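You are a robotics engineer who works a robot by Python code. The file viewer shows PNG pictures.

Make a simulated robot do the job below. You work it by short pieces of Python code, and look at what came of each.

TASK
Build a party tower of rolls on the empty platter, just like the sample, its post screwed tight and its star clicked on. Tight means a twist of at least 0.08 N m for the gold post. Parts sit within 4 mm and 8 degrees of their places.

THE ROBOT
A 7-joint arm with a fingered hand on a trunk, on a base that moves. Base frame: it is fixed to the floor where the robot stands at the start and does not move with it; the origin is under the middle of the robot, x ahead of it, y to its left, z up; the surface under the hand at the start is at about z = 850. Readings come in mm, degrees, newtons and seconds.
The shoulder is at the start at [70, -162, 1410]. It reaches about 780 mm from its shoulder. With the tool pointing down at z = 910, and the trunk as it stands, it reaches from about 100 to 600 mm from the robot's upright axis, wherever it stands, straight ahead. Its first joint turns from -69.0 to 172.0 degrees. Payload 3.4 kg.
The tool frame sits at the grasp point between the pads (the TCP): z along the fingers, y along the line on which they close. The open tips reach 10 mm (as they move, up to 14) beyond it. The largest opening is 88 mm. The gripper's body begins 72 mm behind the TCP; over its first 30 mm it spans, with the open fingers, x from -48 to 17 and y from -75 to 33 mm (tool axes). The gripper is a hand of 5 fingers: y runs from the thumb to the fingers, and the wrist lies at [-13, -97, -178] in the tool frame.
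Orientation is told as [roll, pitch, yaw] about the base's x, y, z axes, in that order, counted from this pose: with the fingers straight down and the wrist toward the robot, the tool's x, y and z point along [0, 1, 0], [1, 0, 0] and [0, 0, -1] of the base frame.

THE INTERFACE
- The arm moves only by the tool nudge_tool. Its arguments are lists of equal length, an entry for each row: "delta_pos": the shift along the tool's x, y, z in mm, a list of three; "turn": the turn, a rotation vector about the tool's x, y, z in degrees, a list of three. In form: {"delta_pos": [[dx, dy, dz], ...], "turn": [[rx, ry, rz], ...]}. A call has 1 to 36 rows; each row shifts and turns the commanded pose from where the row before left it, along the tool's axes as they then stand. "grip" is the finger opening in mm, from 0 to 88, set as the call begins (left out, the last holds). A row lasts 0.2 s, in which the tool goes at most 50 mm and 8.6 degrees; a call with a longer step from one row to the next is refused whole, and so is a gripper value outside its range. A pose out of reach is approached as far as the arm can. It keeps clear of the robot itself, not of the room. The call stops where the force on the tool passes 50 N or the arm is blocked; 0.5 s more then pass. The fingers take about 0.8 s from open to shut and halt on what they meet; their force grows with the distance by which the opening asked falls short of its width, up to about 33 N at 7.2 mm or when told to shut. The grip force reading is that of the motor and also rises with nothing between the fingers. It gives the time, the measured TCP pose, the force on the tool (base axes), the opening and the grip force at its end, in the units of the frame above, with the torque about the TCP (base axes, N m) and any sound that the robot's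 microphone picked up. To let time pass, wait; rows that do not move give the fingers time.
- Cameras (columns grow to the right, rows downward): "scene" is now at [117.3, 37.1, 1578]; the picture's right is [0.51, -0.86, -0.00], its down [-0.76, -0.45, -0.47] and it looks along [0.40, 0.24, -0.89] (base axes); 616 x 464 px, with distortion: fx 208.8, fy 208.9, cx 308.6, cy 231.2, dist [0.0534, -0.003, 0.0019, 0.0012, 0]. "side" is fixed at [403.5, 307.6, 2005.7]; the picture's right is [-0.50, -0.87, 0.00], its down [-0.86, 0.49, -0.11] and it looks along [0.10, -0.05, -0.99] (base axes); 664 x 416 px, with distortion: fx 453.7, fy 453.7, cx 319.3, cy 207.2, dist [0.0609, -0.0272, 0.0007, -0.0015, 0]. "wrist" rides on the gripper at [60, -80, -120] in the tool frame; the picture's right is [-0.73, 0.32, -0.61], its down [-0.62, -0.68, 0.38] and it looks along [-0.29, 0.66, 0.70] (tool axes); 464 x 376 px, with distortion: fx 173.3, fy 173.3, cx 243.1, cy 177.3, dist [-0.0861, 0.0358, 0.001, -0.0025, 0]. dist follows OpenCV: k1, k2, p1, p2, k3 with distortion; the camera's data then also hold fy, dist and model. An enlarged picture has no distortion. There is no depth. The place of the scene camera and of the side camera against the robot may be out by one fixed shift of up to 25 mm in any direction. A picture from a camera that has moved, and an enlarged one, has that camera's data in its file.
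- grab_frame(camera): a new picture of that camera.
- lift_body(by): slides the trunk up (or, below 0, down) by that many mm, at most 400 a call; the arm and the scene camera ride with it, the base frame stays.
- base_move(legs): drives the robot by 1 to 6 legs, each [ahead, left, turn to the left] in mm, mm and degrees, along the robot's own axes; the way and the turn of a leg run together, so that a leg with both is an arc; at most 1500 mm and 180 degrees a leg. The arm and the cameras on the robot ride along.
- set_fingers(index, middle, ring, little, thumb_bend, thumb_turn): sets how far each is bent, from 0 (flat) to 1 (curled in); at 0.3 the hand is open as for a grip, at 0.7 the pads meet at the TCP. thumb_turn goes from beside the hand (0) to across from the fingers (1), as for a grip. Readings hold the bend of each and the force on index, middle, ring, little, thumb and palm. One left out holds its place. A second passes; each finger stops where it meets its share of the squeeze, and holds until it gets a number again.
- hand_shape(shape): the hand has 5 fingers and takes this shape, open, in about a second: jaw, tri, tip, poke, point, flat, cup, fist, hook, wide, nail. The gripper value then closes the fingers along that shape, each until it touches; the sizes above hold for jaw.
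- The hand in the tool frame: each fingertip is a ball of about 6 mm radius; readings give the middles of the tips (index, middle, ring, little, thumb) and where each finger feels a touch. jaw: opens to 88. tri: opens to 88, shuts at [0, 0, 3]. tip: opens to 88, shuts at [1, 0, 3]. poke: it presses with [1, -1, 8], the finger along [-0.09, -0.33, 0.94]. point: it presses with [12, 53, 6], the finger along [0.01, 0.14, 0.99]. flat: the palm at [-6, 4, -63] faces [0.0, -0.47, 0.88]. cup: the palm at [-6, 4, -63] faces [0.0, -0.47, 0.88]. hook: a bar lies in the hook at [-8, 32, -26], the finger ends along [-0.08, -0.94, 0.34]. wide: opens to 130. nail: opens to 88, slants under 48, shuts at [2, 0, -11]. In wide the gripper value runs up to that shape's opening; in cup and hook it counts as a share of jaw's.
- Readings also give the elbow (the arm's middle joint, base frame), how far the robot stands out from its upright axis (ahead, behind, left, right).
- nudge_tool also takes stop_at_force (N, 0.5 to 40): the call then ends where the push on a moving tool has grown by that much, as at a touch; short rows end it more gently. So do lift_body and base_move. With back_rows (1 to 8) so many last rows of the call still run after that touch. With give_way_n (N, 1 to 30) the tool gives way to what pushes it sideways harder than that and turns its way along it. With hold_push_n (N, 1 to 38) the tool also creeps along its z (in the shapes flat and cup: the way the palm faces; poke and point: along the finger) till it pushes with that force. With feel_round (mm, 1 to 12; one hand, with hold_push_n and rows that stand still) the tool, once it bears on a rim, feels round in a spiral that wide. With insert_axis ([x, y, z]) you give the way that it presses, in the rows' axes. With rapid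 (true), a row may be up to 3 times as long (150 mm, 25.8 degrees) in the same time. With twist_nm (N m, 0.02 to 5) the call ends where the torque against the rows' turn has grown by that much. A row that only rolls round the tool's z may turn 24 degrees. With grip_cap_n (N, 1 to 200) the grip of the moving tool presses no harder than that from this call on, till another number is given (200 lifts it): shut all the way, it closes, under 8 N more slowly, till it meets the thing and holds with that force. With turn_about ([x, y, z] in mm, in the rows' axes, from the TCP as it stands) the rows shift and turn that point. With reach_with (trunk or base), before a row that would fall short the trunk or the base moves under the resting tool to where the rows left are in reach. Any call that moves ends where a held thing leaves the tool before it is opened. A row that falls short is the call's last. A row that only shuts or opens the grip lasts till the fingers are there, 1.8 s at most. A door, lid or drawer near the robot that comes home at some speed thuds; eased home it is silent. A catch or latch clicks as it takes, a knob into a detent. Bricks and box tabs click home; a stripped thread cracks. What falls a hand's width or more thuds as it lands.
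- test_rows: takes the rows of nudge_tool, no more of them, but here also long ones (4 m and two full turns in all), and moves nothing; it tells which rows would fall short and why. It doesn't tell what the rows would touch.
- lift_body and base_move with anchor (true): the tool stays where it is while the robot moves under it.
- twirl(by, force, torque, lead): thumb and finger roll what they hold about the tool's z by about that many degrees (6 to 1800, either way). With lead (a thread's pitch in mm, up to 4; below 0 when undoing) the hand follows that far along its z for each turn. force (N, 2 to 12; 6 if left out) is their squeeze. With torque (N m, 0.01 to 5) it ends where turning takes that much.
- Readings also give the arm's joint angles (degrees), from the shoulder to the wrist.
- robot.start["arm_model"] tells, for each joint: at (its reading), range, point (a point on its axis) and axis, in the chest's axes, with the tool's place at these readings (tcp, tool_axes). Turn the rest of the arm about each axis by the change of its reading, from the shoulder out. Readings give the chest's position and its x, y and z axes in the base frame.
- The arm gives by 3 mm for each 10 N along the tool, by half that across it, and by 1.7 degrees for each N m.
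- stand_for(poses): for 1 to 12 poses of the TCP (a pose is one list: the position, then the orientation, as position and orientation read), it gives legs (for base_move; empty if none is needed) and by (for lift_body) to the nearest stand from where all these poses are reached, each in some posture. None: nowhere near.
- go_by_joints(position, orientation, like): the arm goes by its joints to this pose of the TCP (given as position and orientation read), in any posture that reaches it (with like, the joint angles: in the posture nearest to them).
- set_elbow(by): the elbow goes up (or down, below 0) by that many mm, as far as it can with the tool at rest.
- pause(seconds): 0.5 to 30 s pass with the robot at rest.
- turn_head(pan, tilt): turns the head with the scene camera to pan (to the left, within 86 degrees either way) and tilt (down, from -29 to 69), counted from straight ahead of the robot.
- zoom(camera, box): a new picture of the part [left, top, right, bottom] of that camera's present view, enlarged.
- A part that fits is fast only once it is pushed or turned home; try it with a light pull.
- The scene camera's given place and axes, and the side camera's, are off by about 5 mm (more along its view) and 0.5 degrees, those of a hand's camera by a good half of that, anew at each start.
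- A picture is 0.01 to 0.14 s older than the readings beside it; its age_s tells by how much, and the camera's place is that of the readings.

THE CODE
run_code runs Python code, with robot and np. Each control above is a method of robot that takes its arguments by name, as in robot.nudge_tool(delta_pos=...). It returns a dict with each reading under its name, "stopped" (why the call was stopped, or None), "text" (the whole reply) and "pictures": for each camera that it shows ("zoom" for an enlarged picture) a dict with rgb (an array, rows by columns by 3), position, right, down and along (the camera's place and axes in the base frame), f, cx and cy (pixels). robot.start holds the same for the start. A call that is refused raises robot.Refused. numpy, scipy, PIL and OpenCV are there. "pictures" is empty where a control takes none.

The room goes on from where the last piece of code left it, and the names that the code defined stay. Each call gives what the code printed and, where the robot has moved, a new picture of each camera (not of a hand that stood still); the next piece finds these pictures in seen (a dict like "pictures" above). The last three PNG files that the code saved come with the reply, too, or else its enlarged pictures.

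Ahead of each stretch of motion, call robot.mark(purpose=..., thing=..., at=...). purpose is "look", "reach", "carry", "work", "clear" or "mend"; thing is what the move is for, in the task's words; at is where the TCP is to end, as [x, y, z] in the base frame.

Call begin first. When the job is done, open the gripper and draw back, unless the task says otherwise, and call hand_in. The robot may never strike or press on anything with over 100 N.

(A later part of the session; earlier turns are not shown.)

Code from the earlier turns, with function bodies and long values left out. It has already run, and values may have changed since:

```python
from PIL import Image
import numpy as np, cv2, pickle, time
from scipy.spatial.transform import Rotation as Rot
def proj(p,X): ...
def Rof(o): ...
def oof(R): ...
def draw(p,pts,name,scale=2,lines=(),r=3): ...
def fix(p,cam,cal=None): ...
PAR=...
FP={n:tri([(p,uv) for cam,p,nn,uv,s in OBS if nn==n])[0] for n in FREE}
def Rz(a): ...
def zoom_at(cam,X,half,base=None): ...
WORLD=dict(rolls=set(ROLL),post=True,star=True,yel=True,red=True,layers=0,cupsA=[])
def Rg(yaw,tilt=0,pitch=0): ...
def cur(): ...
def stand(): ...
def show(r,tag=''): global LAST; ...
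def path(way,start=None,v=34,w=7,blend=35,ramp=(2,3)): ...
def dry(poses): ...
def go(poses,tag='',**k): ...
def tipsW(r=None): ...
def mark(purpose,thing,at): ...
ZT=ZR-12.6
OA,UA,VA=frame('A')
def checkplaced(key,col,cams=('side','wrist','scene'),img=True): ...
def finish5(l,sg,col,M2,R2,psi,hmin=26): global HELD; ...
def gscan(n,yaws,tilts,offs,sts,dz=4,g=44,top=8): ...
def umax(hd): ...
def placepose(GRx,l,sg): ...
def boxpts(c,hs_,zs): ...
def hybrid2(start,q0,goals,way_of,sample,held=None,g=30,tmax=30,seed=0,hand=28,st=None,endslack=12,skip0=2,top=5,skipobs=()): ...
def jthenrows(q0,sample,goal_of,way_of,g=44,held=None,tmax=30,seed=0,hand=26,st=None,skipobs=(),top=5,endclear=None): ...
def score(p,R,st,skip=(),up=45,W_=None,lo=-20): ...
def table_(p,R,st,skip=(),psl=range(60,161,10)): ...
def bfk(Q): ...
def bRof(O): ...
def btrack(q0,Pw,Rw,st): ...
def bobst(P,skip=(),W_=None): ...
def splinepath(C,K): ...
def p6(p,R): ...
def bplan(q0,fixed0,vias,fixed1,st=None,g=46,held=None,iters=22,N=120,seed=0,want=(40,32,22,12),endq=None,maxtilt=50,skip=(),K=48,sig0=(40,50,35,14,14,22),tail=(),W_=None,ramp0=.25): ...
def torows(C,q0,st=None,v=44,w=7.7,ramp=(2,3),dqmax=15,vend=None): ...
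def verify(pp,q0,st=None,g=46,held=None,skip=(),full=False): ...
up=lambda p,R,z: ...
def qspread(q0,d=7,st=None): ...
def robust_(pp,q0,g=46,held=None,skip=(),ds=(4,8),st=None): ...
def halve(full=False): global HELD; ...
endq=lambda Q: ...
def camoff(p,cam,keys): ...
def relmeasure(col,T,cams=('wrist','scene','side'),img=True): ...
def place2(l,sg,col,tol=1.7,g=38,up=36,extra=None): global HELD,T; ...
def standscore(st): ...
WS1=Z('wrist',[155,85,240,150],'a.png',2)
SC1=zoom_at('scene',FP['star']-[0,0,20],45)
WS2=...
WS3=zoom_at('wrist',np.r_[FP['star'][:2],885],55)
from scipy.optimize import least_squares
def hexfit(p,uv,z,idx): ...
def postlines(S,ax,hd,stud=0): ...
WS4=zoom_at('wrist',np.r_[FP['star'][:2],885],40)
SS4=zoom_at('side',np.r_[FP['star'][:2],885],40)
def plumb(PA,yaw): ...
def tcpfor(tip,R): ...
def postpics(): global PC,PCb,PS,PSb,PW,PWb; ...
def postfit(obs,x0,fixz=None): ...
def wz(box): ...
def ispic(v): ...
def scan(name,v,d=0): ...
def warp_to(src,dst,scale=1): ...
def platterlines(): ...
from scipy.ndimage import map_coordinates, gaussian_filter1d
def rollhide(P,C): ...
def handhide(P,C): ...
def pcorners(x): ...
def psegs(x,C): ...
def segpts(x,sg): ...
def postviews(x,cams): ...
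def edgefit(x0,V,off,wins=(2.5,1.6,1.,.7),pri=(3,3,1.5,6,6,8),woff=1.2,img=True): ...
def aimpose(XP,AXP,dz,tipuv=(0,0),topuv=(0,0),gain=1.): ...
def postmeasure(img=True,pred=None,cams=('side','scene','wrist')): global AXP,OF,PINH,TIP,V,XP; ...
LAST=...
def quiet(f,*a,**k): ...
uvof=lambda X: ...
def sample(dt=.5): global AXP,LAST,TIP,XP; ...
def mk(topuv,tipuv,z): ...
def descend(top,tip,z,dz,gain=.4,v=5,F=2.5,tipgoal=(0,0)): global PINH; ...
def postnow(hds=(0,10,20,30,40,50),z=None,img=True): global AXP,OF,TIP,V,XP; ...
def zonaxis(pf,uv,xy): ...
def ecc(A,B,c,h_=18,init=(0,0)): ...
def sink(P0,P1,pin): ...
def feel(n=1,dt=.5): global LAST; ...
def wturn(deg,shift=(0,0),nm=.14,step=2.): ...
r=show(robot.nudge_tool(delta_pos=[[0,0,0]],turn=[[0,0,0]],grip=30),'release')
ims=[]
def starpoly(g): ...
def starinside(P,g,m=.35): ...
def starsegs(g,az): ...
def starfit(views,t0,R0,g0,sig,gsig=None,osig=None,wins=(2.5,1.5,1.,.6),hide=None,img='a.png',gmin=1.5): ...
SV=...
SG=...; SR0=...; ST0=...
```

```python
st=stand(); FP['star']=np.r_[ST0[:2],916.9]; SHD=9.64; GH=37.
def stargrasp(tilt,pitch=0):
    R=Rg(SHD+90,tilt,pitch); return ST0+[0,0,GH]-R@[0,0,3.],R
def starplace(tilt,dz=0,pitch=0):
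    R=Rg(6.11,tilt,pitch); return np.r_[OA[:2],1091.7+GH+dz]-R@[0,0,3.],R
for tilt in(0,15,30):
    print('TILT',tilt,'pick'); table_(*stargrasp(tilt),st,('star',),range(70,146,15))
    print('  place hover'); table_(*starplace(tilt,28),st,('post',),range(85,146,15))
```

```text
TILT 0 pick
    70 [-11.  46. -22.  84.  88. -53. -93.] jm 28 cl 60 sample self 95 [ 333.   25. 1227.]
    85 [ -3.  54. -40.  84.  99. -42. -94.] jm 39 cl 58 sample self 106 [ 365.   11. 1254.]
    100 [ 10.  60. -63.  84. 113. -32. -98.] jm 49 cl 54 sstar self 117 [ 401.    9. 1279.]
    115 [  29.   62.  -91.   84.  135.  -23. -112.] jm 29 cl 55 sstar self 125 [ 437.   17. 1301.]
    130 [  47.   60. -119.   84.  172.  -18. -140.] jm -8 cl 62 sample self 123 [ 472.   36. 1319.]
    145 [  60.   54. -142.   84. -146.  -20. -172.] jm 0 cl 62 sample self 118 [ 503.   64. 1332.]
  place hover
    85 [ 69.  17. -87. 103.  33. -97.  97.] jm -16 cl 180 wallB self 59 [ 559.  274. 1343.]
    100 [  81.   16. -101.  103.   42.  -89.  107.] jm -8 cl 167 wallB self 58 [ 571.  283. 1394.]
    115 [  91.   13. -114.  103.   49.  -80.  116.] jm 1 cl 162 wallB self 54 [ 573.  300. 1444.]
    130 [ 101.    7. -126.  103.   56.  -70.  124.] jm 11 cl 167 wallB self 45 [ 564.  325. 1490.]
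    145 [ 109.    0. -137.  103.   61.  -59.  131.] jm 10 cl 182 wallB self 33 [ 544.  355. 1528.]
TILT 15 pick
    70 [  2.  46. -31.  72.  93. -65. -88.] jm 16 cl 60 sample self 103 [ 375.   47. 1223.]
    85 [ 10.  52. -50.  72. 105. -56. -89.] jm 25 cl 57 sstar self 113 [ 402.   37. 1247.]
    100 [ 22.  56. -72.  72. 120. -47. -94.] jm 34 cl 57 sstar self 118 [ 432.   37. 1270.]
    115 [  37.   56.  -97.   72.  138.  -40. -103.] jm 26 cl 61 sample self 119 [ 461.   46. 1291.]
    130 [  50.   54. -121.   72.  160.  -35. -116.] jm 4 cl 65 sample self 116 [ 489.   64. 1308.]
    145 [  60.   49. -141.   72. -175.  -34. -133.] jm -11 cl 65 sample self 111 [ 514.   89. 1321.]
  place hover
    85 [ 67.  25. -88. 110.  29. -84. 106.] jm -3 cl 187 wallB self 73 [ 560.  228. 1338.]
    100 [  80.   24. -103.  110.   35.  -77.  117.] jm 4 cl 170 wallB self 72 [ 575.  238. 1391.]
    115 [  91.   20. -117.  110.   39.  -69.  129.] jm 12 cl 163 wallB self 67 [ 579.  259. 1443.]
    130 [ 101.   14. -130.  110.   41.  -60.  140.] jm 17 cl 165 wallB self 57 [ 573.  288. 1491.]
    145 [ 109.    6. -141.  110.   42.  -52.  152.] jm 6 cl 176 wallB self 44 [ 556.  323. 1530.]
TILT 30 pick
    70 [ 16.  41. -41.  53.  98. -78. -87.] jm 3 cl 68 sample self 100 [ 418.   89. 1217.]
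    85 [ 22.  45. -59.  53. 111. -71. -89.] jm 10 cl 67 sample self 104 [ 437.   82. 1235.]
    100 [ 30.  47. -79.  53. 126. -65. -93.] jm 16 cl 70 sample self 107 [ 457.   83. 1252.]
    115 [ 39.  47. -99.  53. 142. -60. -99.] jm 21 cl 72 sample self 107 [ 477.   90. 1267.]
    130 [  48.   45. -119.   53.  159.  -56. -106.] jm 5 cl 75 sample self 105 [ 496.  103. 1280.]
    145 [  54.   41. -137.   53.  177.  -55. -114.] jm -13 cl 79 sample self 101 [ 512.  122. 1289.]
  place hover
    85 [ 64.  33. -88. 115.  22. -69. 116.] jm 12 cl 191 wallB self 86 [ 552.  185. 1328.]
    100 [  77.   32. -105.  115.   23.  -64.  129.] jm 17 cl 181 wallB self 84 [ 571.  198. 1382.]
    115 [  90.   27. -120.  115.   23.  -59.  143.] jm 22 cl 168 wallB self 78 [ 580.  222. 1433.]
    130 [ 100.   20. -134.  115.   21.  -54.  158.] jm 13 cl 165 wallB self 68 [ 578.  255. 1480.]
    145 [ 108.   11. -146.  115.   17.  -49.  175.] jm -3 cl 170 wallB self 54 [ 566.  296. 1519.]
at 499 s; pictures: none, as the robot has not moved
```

```python
HOLDER=(PAR['px'],PAR['py']); PAR['px'],PAR['py'],PAR['pz']=OA[0],OA[1],1104.5; WORLD['post']=True
TILT=20; pg,Rg_=stargrasp(TILT); q0=np.array(LAST['joint angles']); p0,Rc=cur(); print(pg,oof(Rg_))
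best=[]
for seed,vias in [(1,[[590,480,1150,-8,0,75],[540,350,1080,-15,0,88]]),(2,[[570,470,1160,-5,0,70],[510,320,1060,-15,0,90]])]:
    pl=bplan(qspread(q0,4),[p6(p0,Rc),up(p0,Rc,25),up(p0,Rc,55)],vias,[up(pg,Rg_,110),up(pg,Rg_,65),up(pg,Rg_,30)],None,32,None,skip=('star','table','post'),tail=[p6(pg,Rg_)],want=(50,40,28,12),seed=seed,sig0=(25,30,25,10,10,15))
    pp=torows(pl['C'],q0,v=42); qs,c=verify(pp,q0,None,32,None,('table',),True); robust_(pp,q0,32,None,('table',)); best.append(pp); dry(pp)
```

```text
[496.14 216.92 899.  ] [20.    0.   99.64]
J 25.6 vias [[565.0, 424.0, 1088.0, 20.0, -23.0, 76.0], [553.0, 323.0, 1019.0, 15.0, -7.0, 88.0]] qend [  52.   50. -125.   67.  -16.   41.   65.]
15 rows len 453 arm 72 sample 14 hand 6 post 0 self 56 joint 4 dq 13 q6 2 qend [  59.   55. -129.   76.  -19.   38.   69.]
0 [ 613.  551. 1100.] [-0. -0. 66.] [ 100.   13. -143.   97.   23.  -19.   98.] 127 wallB 6 post 56
1 [ 610.  543. 1123.] [ 1. -2. 67.] [ 103.   16. -143.  101.   22.  -18.   99.] 130 wallB 9 post 62
2 [ 600.  516. 1123.] [ 5. -6. 69.] [  99.   28. -139.  106.    9.  -15.  100.] 136 wallB 13 post 81
3 [ 589.  486. 1113.] [ 10. -11.  71.] [  91.   39. -132.  107.   -1.   -8.   97.] 140 wallB 30 post 98
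4 [ 578.  453. 1098.] [ 14. -15.  74.] [  82.   49. -124.  105.   -7.    2.   93.] 143 wallB 40 s8- 110
5 [ 569.  419. 1080.] [ 17. -17.  77.] [  74.   54. -119.  101.  -10.   13.   89.] 143 wallB 57 s8- 116
6 [ 562.  387. 1061.] [ 17. -15.  81.] [  72.   56. -119.   98.  -11.   20.   85.] 144 wallB 82 s8- 119
7 [ 554.  353. 1043.] [ 17. -12.  84.] [  73.   57. -123.   96.  -14.   24.   85.] 146 wallB 112 s8- 120
8 [ 545.  319. 1027.] [17. -8. 88.] [  74.   58. -128.   95.  -18.   27.   84.] 151 wallB 123 star 122
9 [ 531.  285. 1017.] [17. -5. 92.] [  76.   60. -132.   94.  -22.   30.   84.] 136 sstar 97 star 123
10 [ 514.  251. 1007.] [18. -2. 96.] [  76.   61. -135.   93.  -25.   33.   82.] 119 sstar 80 star 125
11 [500. 223. 986.] [20. -0. 99.] [  72.   61. -135.   90.  -25.   36.   78.] 98 sample 60 star 125
12 [496. 217. 958.] [ 20.  -0. 100.] [  65.   58. -132.   83.  -22.   37.   74.] 81 sample 33 star 122
13 [496. 217. 939.] [ 20.  -0. 100.] [  61.   56. -130.   78.  -20.   38.   71.] 74 sample 17 star 119
14 [496. 217. 929.] [ 20.   0. 100.] [  59.   55. -129.   76.  -19.   38.   69.] 72 sample 13 star 118
  psi-4 15 rows len 453 arm 72 sample 14 hand 6 post 0 self 60 joint 6 dq 12 q6 2 qend [  63.   52. -137.   76.   -9.   37.   63.]
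  psi+4 15 rows len 453 arm 72 sample 14 hand 6 post 0 self 53 joint 0 dq 16 q6 3 qend [  53.   57. -118.   76.  -30.   40.   76.]
  psi-8 15 rows len 453 arm 72 sample 14 hand 6 post 0 self 63 joint 3 dq 11 q6 2 qend [  65.   51. -141.   76.   -4.   37.   59.]
  psi+8 15 rows len 453 arm 69 sstar 14 hand 6 post 0 self 49 joint -3 dq 19 q6 3 qend [  44.   59. -103.   76.  -42.   44.   83.]
every row is in reach
J 25.6 vias [[560.0, 410.0, 1081.0, 22.0, -23.0, 76.0], [547.0, 328.0, 1016.0, 14.0, -6.0, 88.0]] qend [  52.   50. -125.   67.  -16.   41.   65.]
14 rows len 450 arm 72 sample 13 hand 6 post 0 self 57 joint 4 dq 14 q6 6 qend [  59.   55. -129.   76.  -19.   38.   69.]
0 [ 613.  551. 1101.] [-0. -0. 66.] [ 100.   13. -143.   97.   23.  -19.   98.] 127 wallB 6 post 57
1 [ 609.  540. 1123.] [ 1. -2. 67.] [ 103.   17. -143.  102.   20.  -18.   99.] 130 wallB 9 post 64
2 [ 597.  508. 1120.] [ 6. -7. 69.] [  98.   30. -138.  107.    7.  -15.  100.] 138 wallB 16 post 84
3 [ 585.  474. 1107.] [ 11. -12.  72.] [  89.   42. -131.  107.   -3.   -6.   97.] 143 wallB 34 s8- 102
4 [ 573.  438. 1090.] [ 15. -15.  75.] [  79.   51. -122.  104.   -8.    6.   92.] 146 wallB 47 s8- 113
5 [ 562.  403. 1070.] [ 18. -16.  78.] [  72.   56. -118.  100.  -10.   16.   87.] 147 wallB 68 s8- 118
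6 [ 554.  369. 1049.] [ 18. -14.  82.] [  71.   57. -121.   97.  -12.   22.   85.] 149 wallB 99 s8- 120
7 [ 544.  333. 1030.] [17. -9. 87.] [  73.   58. -126.   96.  -17.   25.   85.] 153 wallB 130 s8- 121
8 [ 531.  296. 1017.] [17. -5. 91.] [  75.   59. -132.   95.  -21.   28.   85.] 142 sstar 102 star 123
9 [ 515.  259. 1008.] [18. -2. 95.] [  76.   61. -135.   94.  -25.   32.   83.] 124 sstar 81 star 125
10 [500. 226. 989.] [20. -0. 99.] [  73.   61. -136.   91.  -26.   35.   79.] 101 sstar 63 star 125
11 [496. 218. 960.] [ 20.  -0. 100.] [  66.   59. -132.   84.  -23.   37.   74.] 82 sample 35 star 122
12 [496. 217. 939.] [ 20.  -0. 100.] [  61.   56. -130.   79.  -20.   38.   71.] 74 sample 18 star 119
13 [496. 217. 929.] [ 20.   0. 100.] [  59.   55. -129.   76.  -19.   38.   69.] 72 sample 13 star 118
  psi-4 14 rows len 450 arm 72 sample 13 hand 6 post 0 self 60 joint 5 dq 13 q6 6 qend [  63.   52. -137.   76.   -9.   37.   63.]
  psi+4 14 rows len 450 arm 72 sample 13 hand 6 post 0 self 53 joint 0 dq 17 q6 6 qend [  53.   57. -118.   76.  -30.   40.   76.]
  psi-8 14 rows len 450 arm 72 sample 13 hand 6 post 0 self 63 joint 3 dq 12 q6 6 qend [  65.   51. -142.   76.   -4.   37.   59.]
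  psi+8 14 rows len 450 arm 69 sstar 13 hand 6 post 0 self 49 joint -3 dq 22 q6 8 qend [  44.   59. -103.   76.  -42.   44.   83.]
every row is in reach
at 499 s; pictures: scene, wrist, side
```

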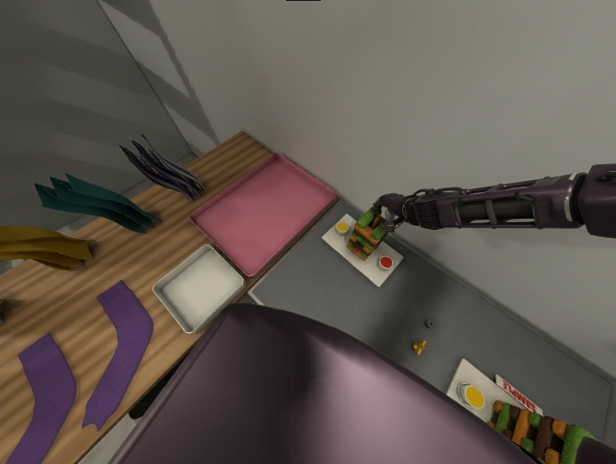

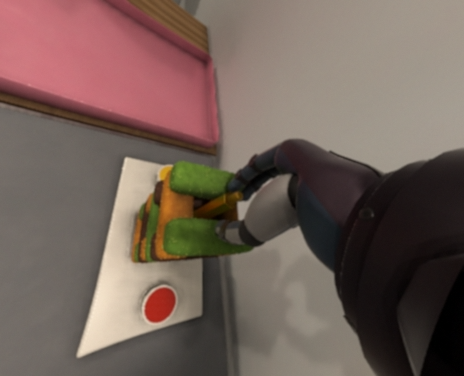

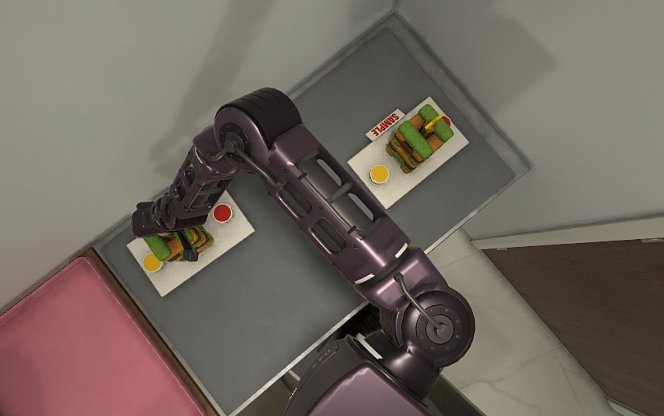

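```python
way=[(p0+[0,0,62],Rc),(np.r_[575,455,1140],Rof([12,-10,74])),(np.r_[535,310,1040],Rof([17,-6,89])),(pg+[0,0,85],Rg_),(pg+[0,0,30],Rg_)]
pp=path(way,v=40,blend=28,ramp=(2,3)); qs,c=verify(pp,q0,None,32,None,('table',),True); robust_(pp,q0,32,None,('table',),ds=(4,)); dry(pp)
```

```text
15 rows len 479 arm 72 sample 14 hand 6 post 0 self 56 joint 3 dq 12 q6 2 qend [  65.   51. -141.   76.   -5.   37.   60.]
0 [ 614.  551. 1100.] [-0. -0. 66.] [ 100.   13. -144.   97.   23.  -19.   98.] 127 wallB 6 post 56
1 [ 613.  551. 1127.] [-0. -0. 66.] [ 105.   13. -144.  100.   27.  -18.   97.] 127 wallB 15 post 56
2 [ 603.  524. 1146.] [ 3. -3. 68.] [ 107.   22. -143.  107.   20.  -15.   97.] 133 wallB 32 post 71
3 [ 588.  487. 1143.] [ 8. -7. 72.] [ 103.   34. -141.  111.   10.  -10.   96.] 140 wallB 48 post 90
4 [ 574.  451. 1135.] [12. -9. 75.] [  99.   44. -139.  112.    4.   -2.   92.] 146 wallB 68 s8- 105
5 [ 565.  418. 1114.] [13. -9. 78.] [  97.   48. -140.  111.    1.    4.   89.] 149 wallB 74 s8- 111
6 [ 556.  386. 1092.] [14. -8. 81.] [  94.   51. -142.  108.   -2.   10.   86.] 152 wallB 88 s8- 115
7 [ 547.  354. 1070.] [15. -7. 84.] [  91.   54. -142.  105.   -5.   16.   83.] 154 wallB 114 s8- 118
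8 [ 538.  322. 1048.] [17. -6. 88.] [  87.   56. -142.  101.   -7.   22.   79.] 157 wallB 141 s8- 120
9 [ 526.  289. 1028.] [18. -5. 91.] [  84.   57. -143.   97.  -10.   27.   76.] 149 sstar 108 star 122
10 [ 513.  257. 1008.] [19. -3. 95.] [  81.   58. -143.   94.  -13.   31.   75.] 125 sstar 81 star 123
11 [500. 227. 986.] [20. -1. 99.] [  77.   58. -144.   90.  -15.   34.   71.] 100 sample 60 star 122
12 [496. 217. 959.] [ 20.  -0. 100.] [  71.   55. -143.   84.  -11.   35.   65.] 81 sample 33 star 119
13 [496. 217. 939.] [ 20.   0. 100.] [  67.   52. -141.   79.   -6.   36.   61.] 74 sample 18 star 116
14 [496. 217. 929.] [ 20.   0. 100.] [  65.   51. -141.   76.   -5.   37.   60.] 72 sample 13 star 114
  psi-4 15 rows len 479 arm 72 sample 14 hand 6 post 0 self 59 joint 0 dq 12 q6 3 qend [  67.   50. -145.   76.    1.   37.   56.]
  psi+4 15 rows len 479 arm 72 sample 14 hand 6 post 0 self 53 joint 0 dq 13 q6 2 qend [  60.   54. -131.   76.  -16.   38.   67.]
every row is in reach
at 499 s; pictures: scene, wrist, side
```

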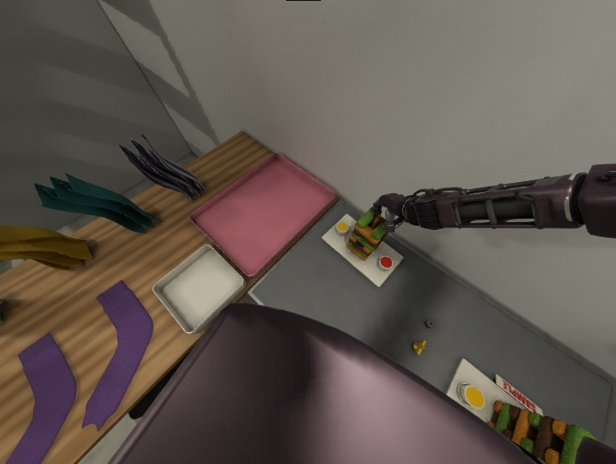

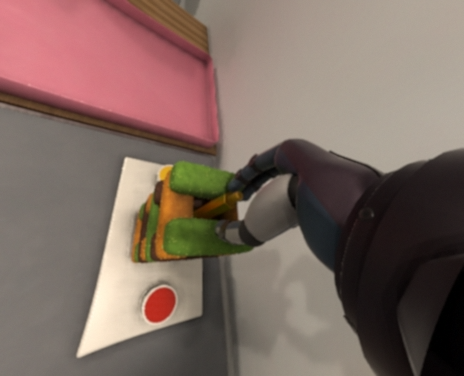

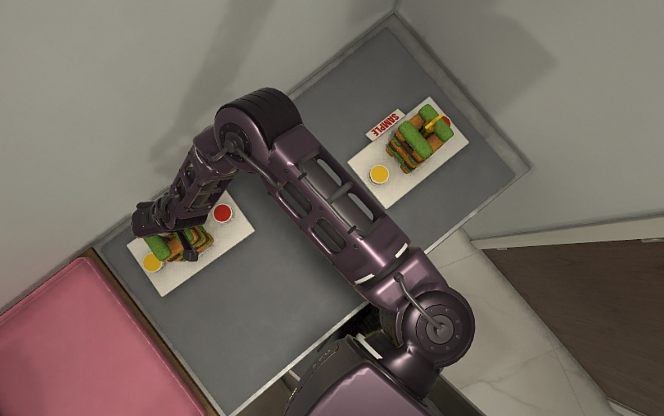

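```python
way=[(p0+[0,0,62],Rc),(np.r_[572,445,1122],Rof([15,-19,74])),(np.r_[542,325,1030],Rof([17,-10,87])),(pg+[0,0,85],Rg_),(pg+[0,0,34],Rg_)]
pp=path(way,v=38,blend=28,ramp=(2,3)); qs,c=verify(pp,q0,None,32,None,('table',),True)
if dry(pp) and c['hand'][2:-3].min()>25 and c['joint'][3:].min()>5:
    mark('reach','star',pg); r=go(pp,'to star',grip=32)
    def starviews(X,cams=('wrist','side','scene'),half=40): return [(c_,fix(zoom_at(c_,X,half),c_),np.zeros(3)) for c_ in cams]
    SV=starviews(ST0+[0,0,30]); t_,R_,_=starfit(SV,ST0,SR0,SG,(.5,.5,.1,.01,.01,2),None,[2.5,.1,.6],wins=(4,3,2,1.2,.7),hide=handhide); print(t_-ST0)
```

```text
16 rows len 471 arm 73 sample 15 hand 6 post 0 self 56 joint 3 dq 12 q6 4 qend [  60.   55. -130.   77.  -18.   38.   69.]
0 [ 614.  551. 1099.] [-0. -0. 66.] [ 100.   13. -143.   97.   23.  -19.   98.] 127 wallB 6 post 56
1 [ 613.  551. 1125.] [-0. -0. 66.] [ 105.   13. -144.  100.   27.  -18.   97.] 127 wallB 13 post 56
2 [ 605.  531. 1144.] [ 3. -4. 68.] [ 106.   21. -142.  106.   18.  -16.   99.] 133 wallB 30 post 70
3 [ 595.  503. 1137.] [ 7. -8. 70.] [ 100.   33. -137.  109.    7.  -13.   99.] 140 wallB 33 post 89
4 [ 584.  475. 1129.] [ 11. -14.  72.] [  92.   44. -131.  110.   -2.   -6.   96.] 146 wallB 50 post 104
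5 [ 572.  444. 1119.] [ 14. -18.  74.] [  82.   53. -123.  109.   -7.    4.   92.] 151 wallB 62 s8- 116
6 [ 564.  413. 1098.] [ 15. -17.  77.] [  79.   56. -123.  106.   -9.   11.   89.] 153 wallB 71 s8- 119
7 [ 557.  384. 1075.] [ 16. -14.  81.] [  77.   58. -124.  103.  -11.   16.   86.] 153 wallB 87 s8- 121
8 [ 549.  354. 1053.] [ 16. -12.  84.] [  75.   58. -126.   99.  -13.   22.   84.] 154 wallB 113 s8- 122
9 [ 541.  324. 1032.] [ 17. -10.  87.] [  74.   59. -127.   96.  -15.   27.   82.] 149 sstar 128 star 122
10 [ 528.  292. 1016.] [18. -7. 91.] [  73.   60. -130.   94.  -18.   30.   80.] 133 sstar 98 star 123
11 [ 514.  260. 1002.] [19. -4. 95.] [  73.   61. -133.   92.  -21.   33.   79.] 117 sstar 75 star 124
12 [501. 228. 986.] [20. -1. 98.] [  72.   61. -136.   90.  -23.   35.   77.] 99 sample 59 star 124
13 [496. 217. 961.] [ 20.  -0. 100.] [  67.   58. -134.   84.  -22.   36.   73.] 82 sample 36 star 122
14 [496. 217. 942.] [ 20.   0. 100.] [  62.   56. -131.   80.  -19.   37.   70.] 75 sample 20 star 119
15 [496. 217. 933.] [ 20.   0. 100.] [  60.   55. -130.   77.  -18.   38.   69.] 73 sample 14 star 118
every row is in reach
to star t 503.9 p [490.7, 217.8, 934.4] o [20.2, 0.1, 99.9] F [-0.3, -0.2, -0.9] gap 30.9 gf 0.1 ff [0.0, 0.0, 0.0, 0.1, 0.0, 0.0] | q [56.2, 56.8, -122.2, 78.6, -28.0, 38.2, 76.3] psi 127.0 stand [ 149.4  356.    20.5 1448.3]  
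   extra {"joints allow a turn about the tool's z of": [190.0, -250.0]}
    [('wrist', 17, 0.06, [0.8, 2.7, -0.3]), ('side', 16, 0.08, [-0.0, 0.0, -0.0]), ('scene', 23, 0.09, [0.2, -0.3, 0.2])] sd [0.14 0.12 0.1  0.01 0.01 0.38]
[0.08 0.05 0.  ]
at 504 s; pictures: scene, wrist, side, t_.png, a.png
```

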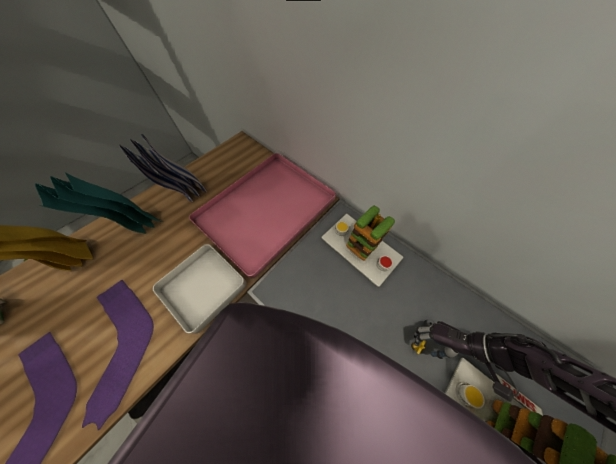

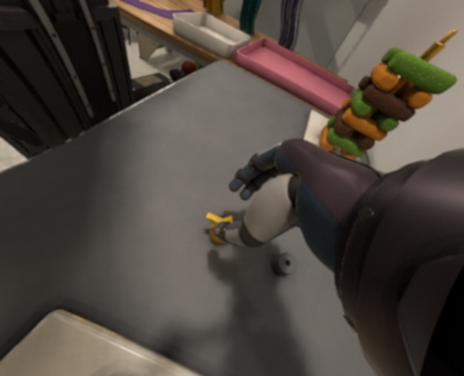

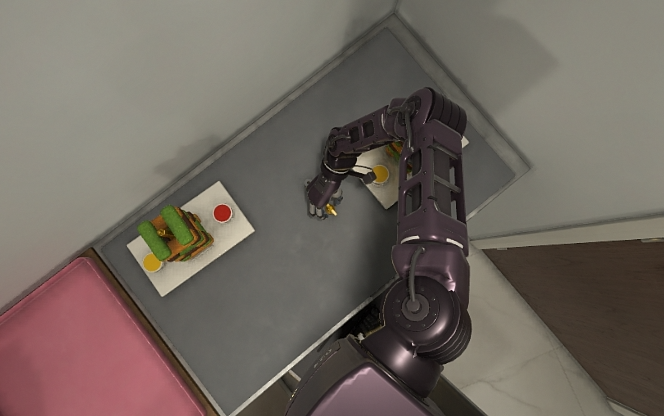

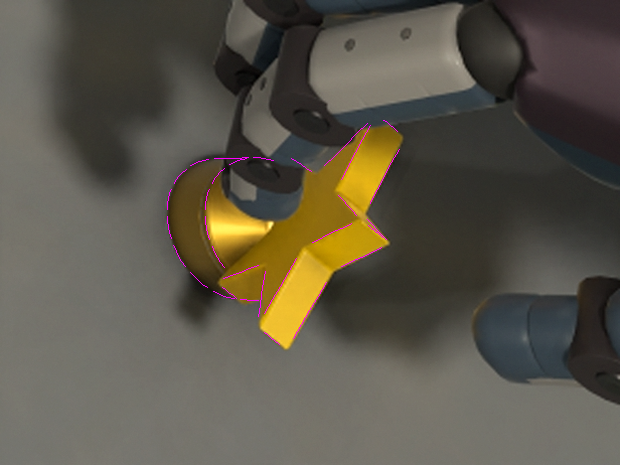

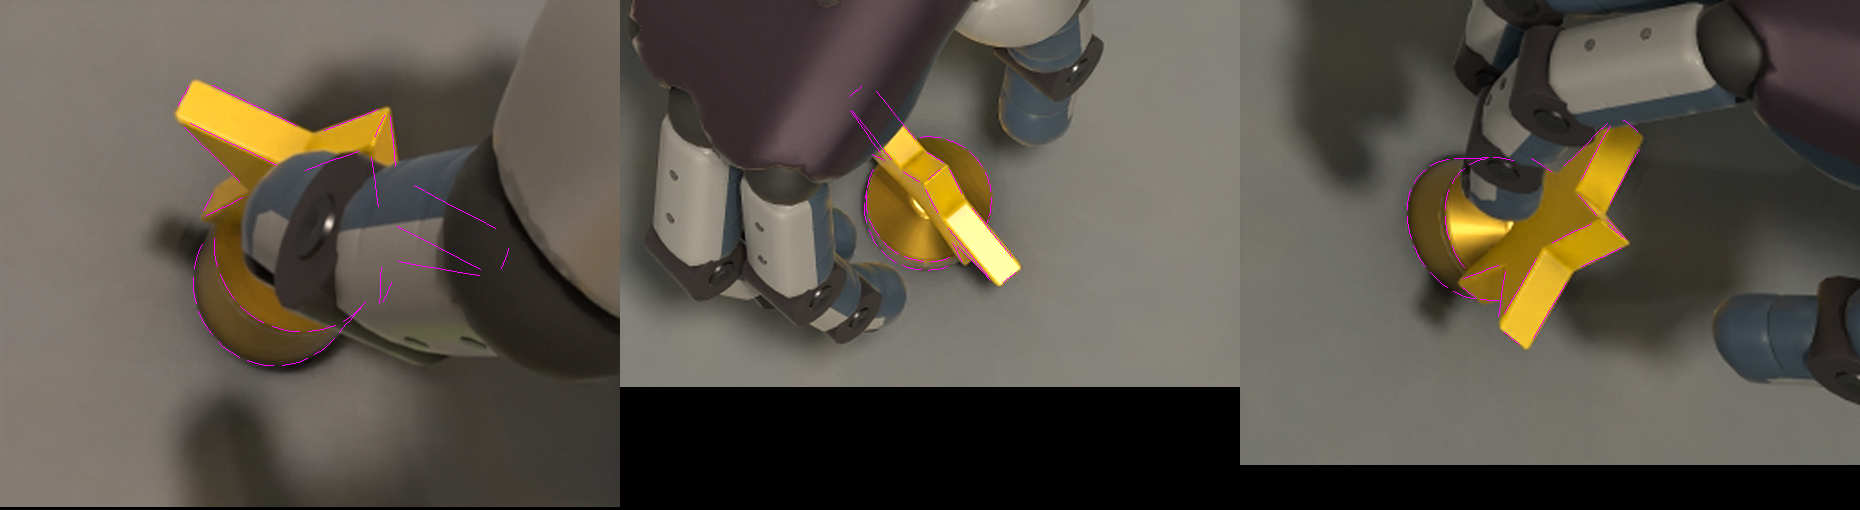

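```python
pg2=pg+[0.2,0.6,0]
pp=path([(pg2+[0,0,16],Rg_),(pg2,Rg_)],v=8,blend=6,ramp=(0,1)); r=go(pp,'down',grip=20,stop_at_force=4)
SV=starviews(ST0+[0,0,30]); t_,R_,_=starfit(SV,ST0,SR0,SG,(.5,.5,.1,.01,.01,2),None,[2.5,.1,.6],wins=(4,3,2,1.2,.7),hide=handhide); print(t_-ST0,r['fingertips'])
p0,Rc=cur(); print('plate centre in tool',Rc.T@(ST0+[0,0,GH]-p0))
draw(SV[1][1],tipsW(),'b.png',1.5); draw(SV[2][1],tipsW(),'c.png',1.5)
```

```text
down t 505.8 p [498.4, 219.3, 899.4] o [20.3, 0.1, 99.8] F [1.1, -0.6, -0.1] gap 18.9 gf 0.1 ff [0.0, 0.0, 0.0, 0.1, 0.1, 0.0] | q [49.2, 51.1, -118.0, 66.8, -24.1, 41.9, 70.8] psi 127.0 stand [ 149.4  356.1   20.5 1448.3]  
   extra {"joints allow a turn about the tool's z of": [230.0, -70.0]}
    [('wrist', 20, 0.07, [-0.3, 1.1, 0.4]), ('side', 17, 0.07, [-0.0, 0.0, -0.0]), ('scene', 27, 0.07, [0.2, -0.2, 0.1])] sd [0.13 0.12 0.1  0.01 0.01 0.27]
[ 0.09 -0.01  0.  ] [[6.9, 15.8, 4.4], [-7.1, 16.1, 4.4], [-20.8, -6.3, -46.5], [-29.7, -7.4, -52.2], [-0.1, -16.9, 2.8]]
plate centre in tool [ 2.31 -1.96  4.29]
at 506 s; pictures: scene, wrist, side, a.png, b.png, c.png
```

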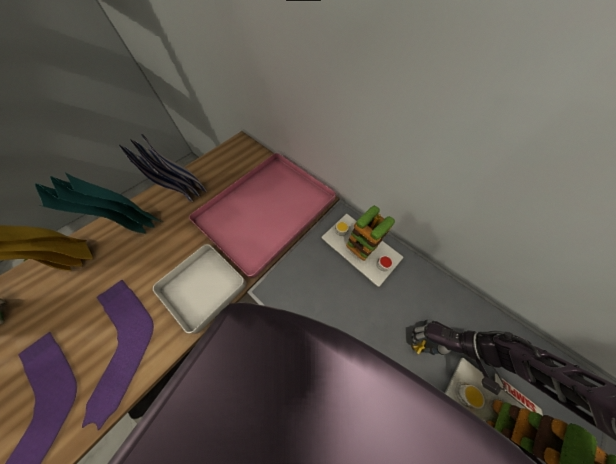

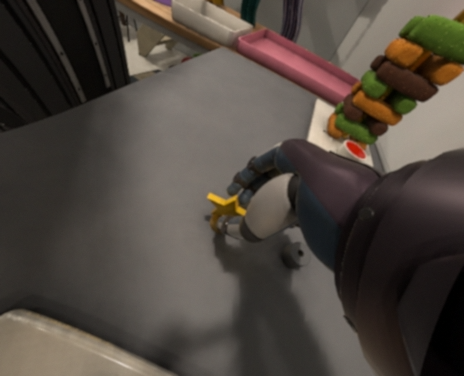

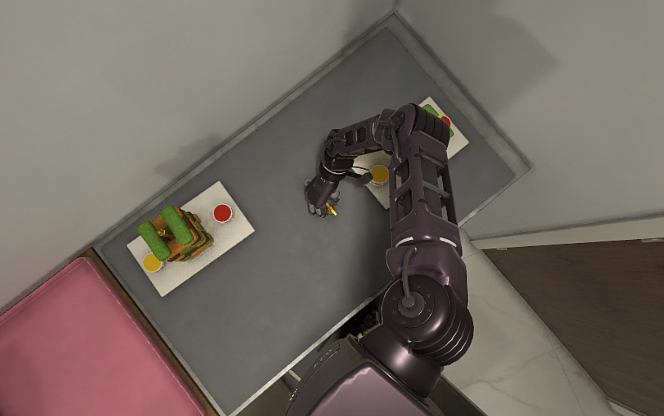

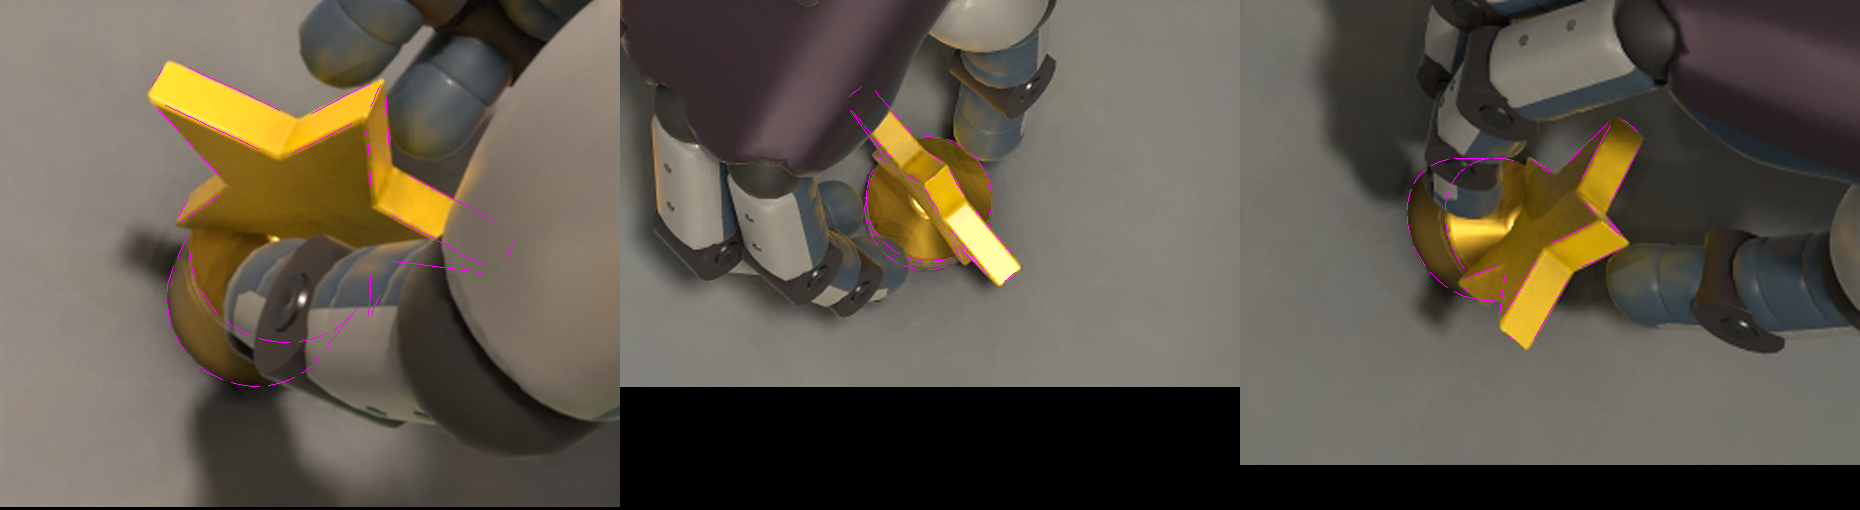

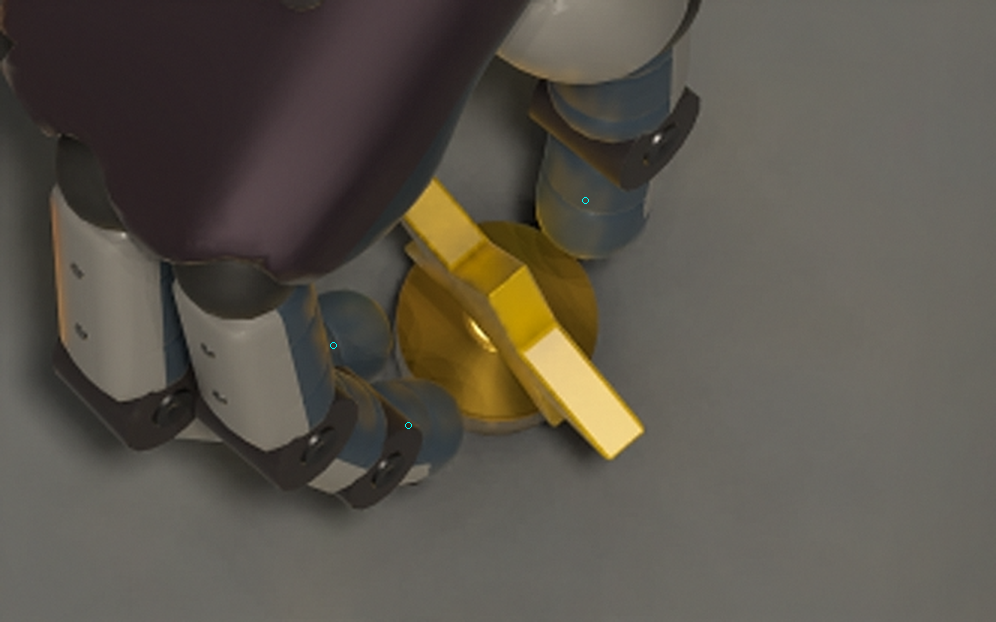

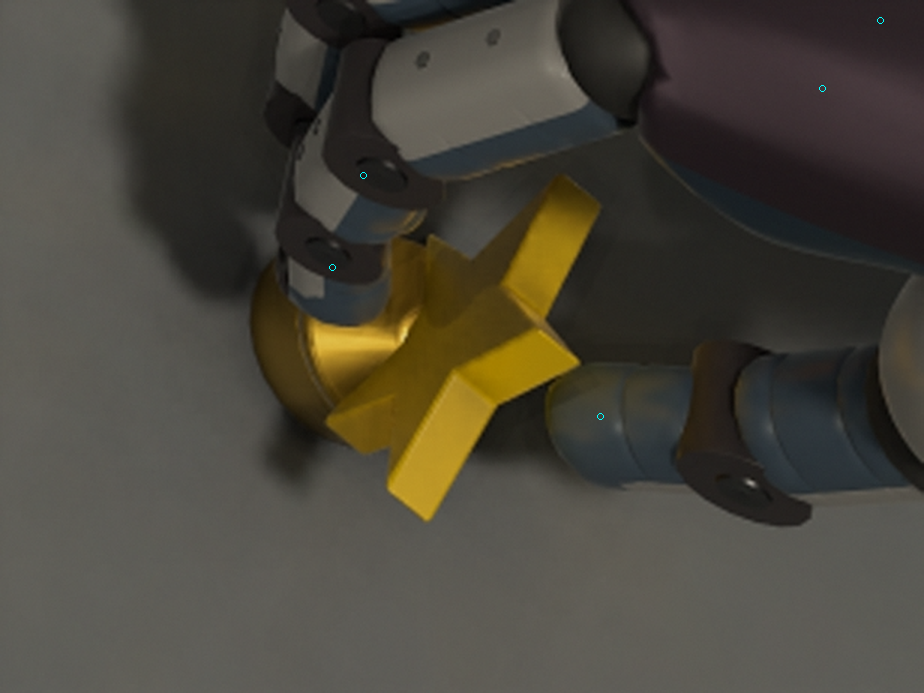

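```python
r=show(robot.nudge_tool(delta_pos=[[2.0,-.9,1.2]],turn=[[0,0,0]]),'centre')
r=show(robot.nudge_tool(delta_pos=[[0,0,0]],turn=[[0,0,0]],grip=0,grip_cap_n=7.5),'close'); print(r['fingertips'])
SV=starviews(ST0+[0,0,30]); t_,R_,_=starfit(SV,ST0,SR0,SG,(2,2,.5,3,3,4),None,[1.5,.1,.4],wins=(4,3,2,1.2,.7),hide=handhide); print(t_-ST0,Rot.from_matrix(R_).as_euler('xyz',degrees=True))
p0,Rc=cur(); print('plate centre in tool',Rc.T@(t_+R_@[0,0,GH]-p0))
```

```text
centre t 506.4 p [495.2, 217.8, 898.5] o [20.1, 0.2, 99.9] F [-0.6, -0.3, 0.1] gap 18.9 gf 0.1 ff [0.0, 0.0, 0.1, 0.0, 0.0, 0.0] | q [48.9, 51.2, -117.9, 66.9, -24.0, 41.6, 70.5] psi 128.0 stand [ 149.3  356.    20.5 1448.3]  
   extra {"joints allow a turn about the tool's z of": [210.0, -80.0]}
close t 508.0 p [495.1, 217.8, 898.5] o [20.1, 0.2, 99.9] F [0.4, -0.2, 0.1] gap 3.2 gf 7.3 ff [3.7, 3.7, 0.0, 0.1, 7.3, 0.0] | q [48.9, 51.2, -117.9, 66.9, -24.0, 41.6, 70.5] psi 128.0 stand [ 149.3  356.1   20.5 1448.3]  
   extra {'mean force': [0.13, 0.07, 0.02], 'touch': [[8.1, 1.3, 3.0], [-7.9, 1.3, 3.0], None, None, [-0.3, -4.2, 2.0]], "joints allow a turn about the tool's z of": [210.0, -80.0]}
[[7.8, 5.9, 2.8], [-7.2, 6.1, 2.6], [-20.5, -5.7, -50.8], [-30.5, -6.8, -55.1], [0.1, -8.0, 1.6]]
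    [('wrist', 19, 0.06, [1.0, -0.2, 1.0]), ('side', 14, 0.08, [-0.0, 0.0, -0.0]), ('scene', 22, 0.08, [0.3, -0.4, 0.2])] sd [0.18 0.17 0.45 0.18 0.14 0.37]
[ 0.94 -1.39  0.32] [-1.89 -0.18  9.81]
plate centre in tool [-1.09 -1.35  1.76]
at 508 s; pictures: scene, wrist, side, t_.png, a.png
```

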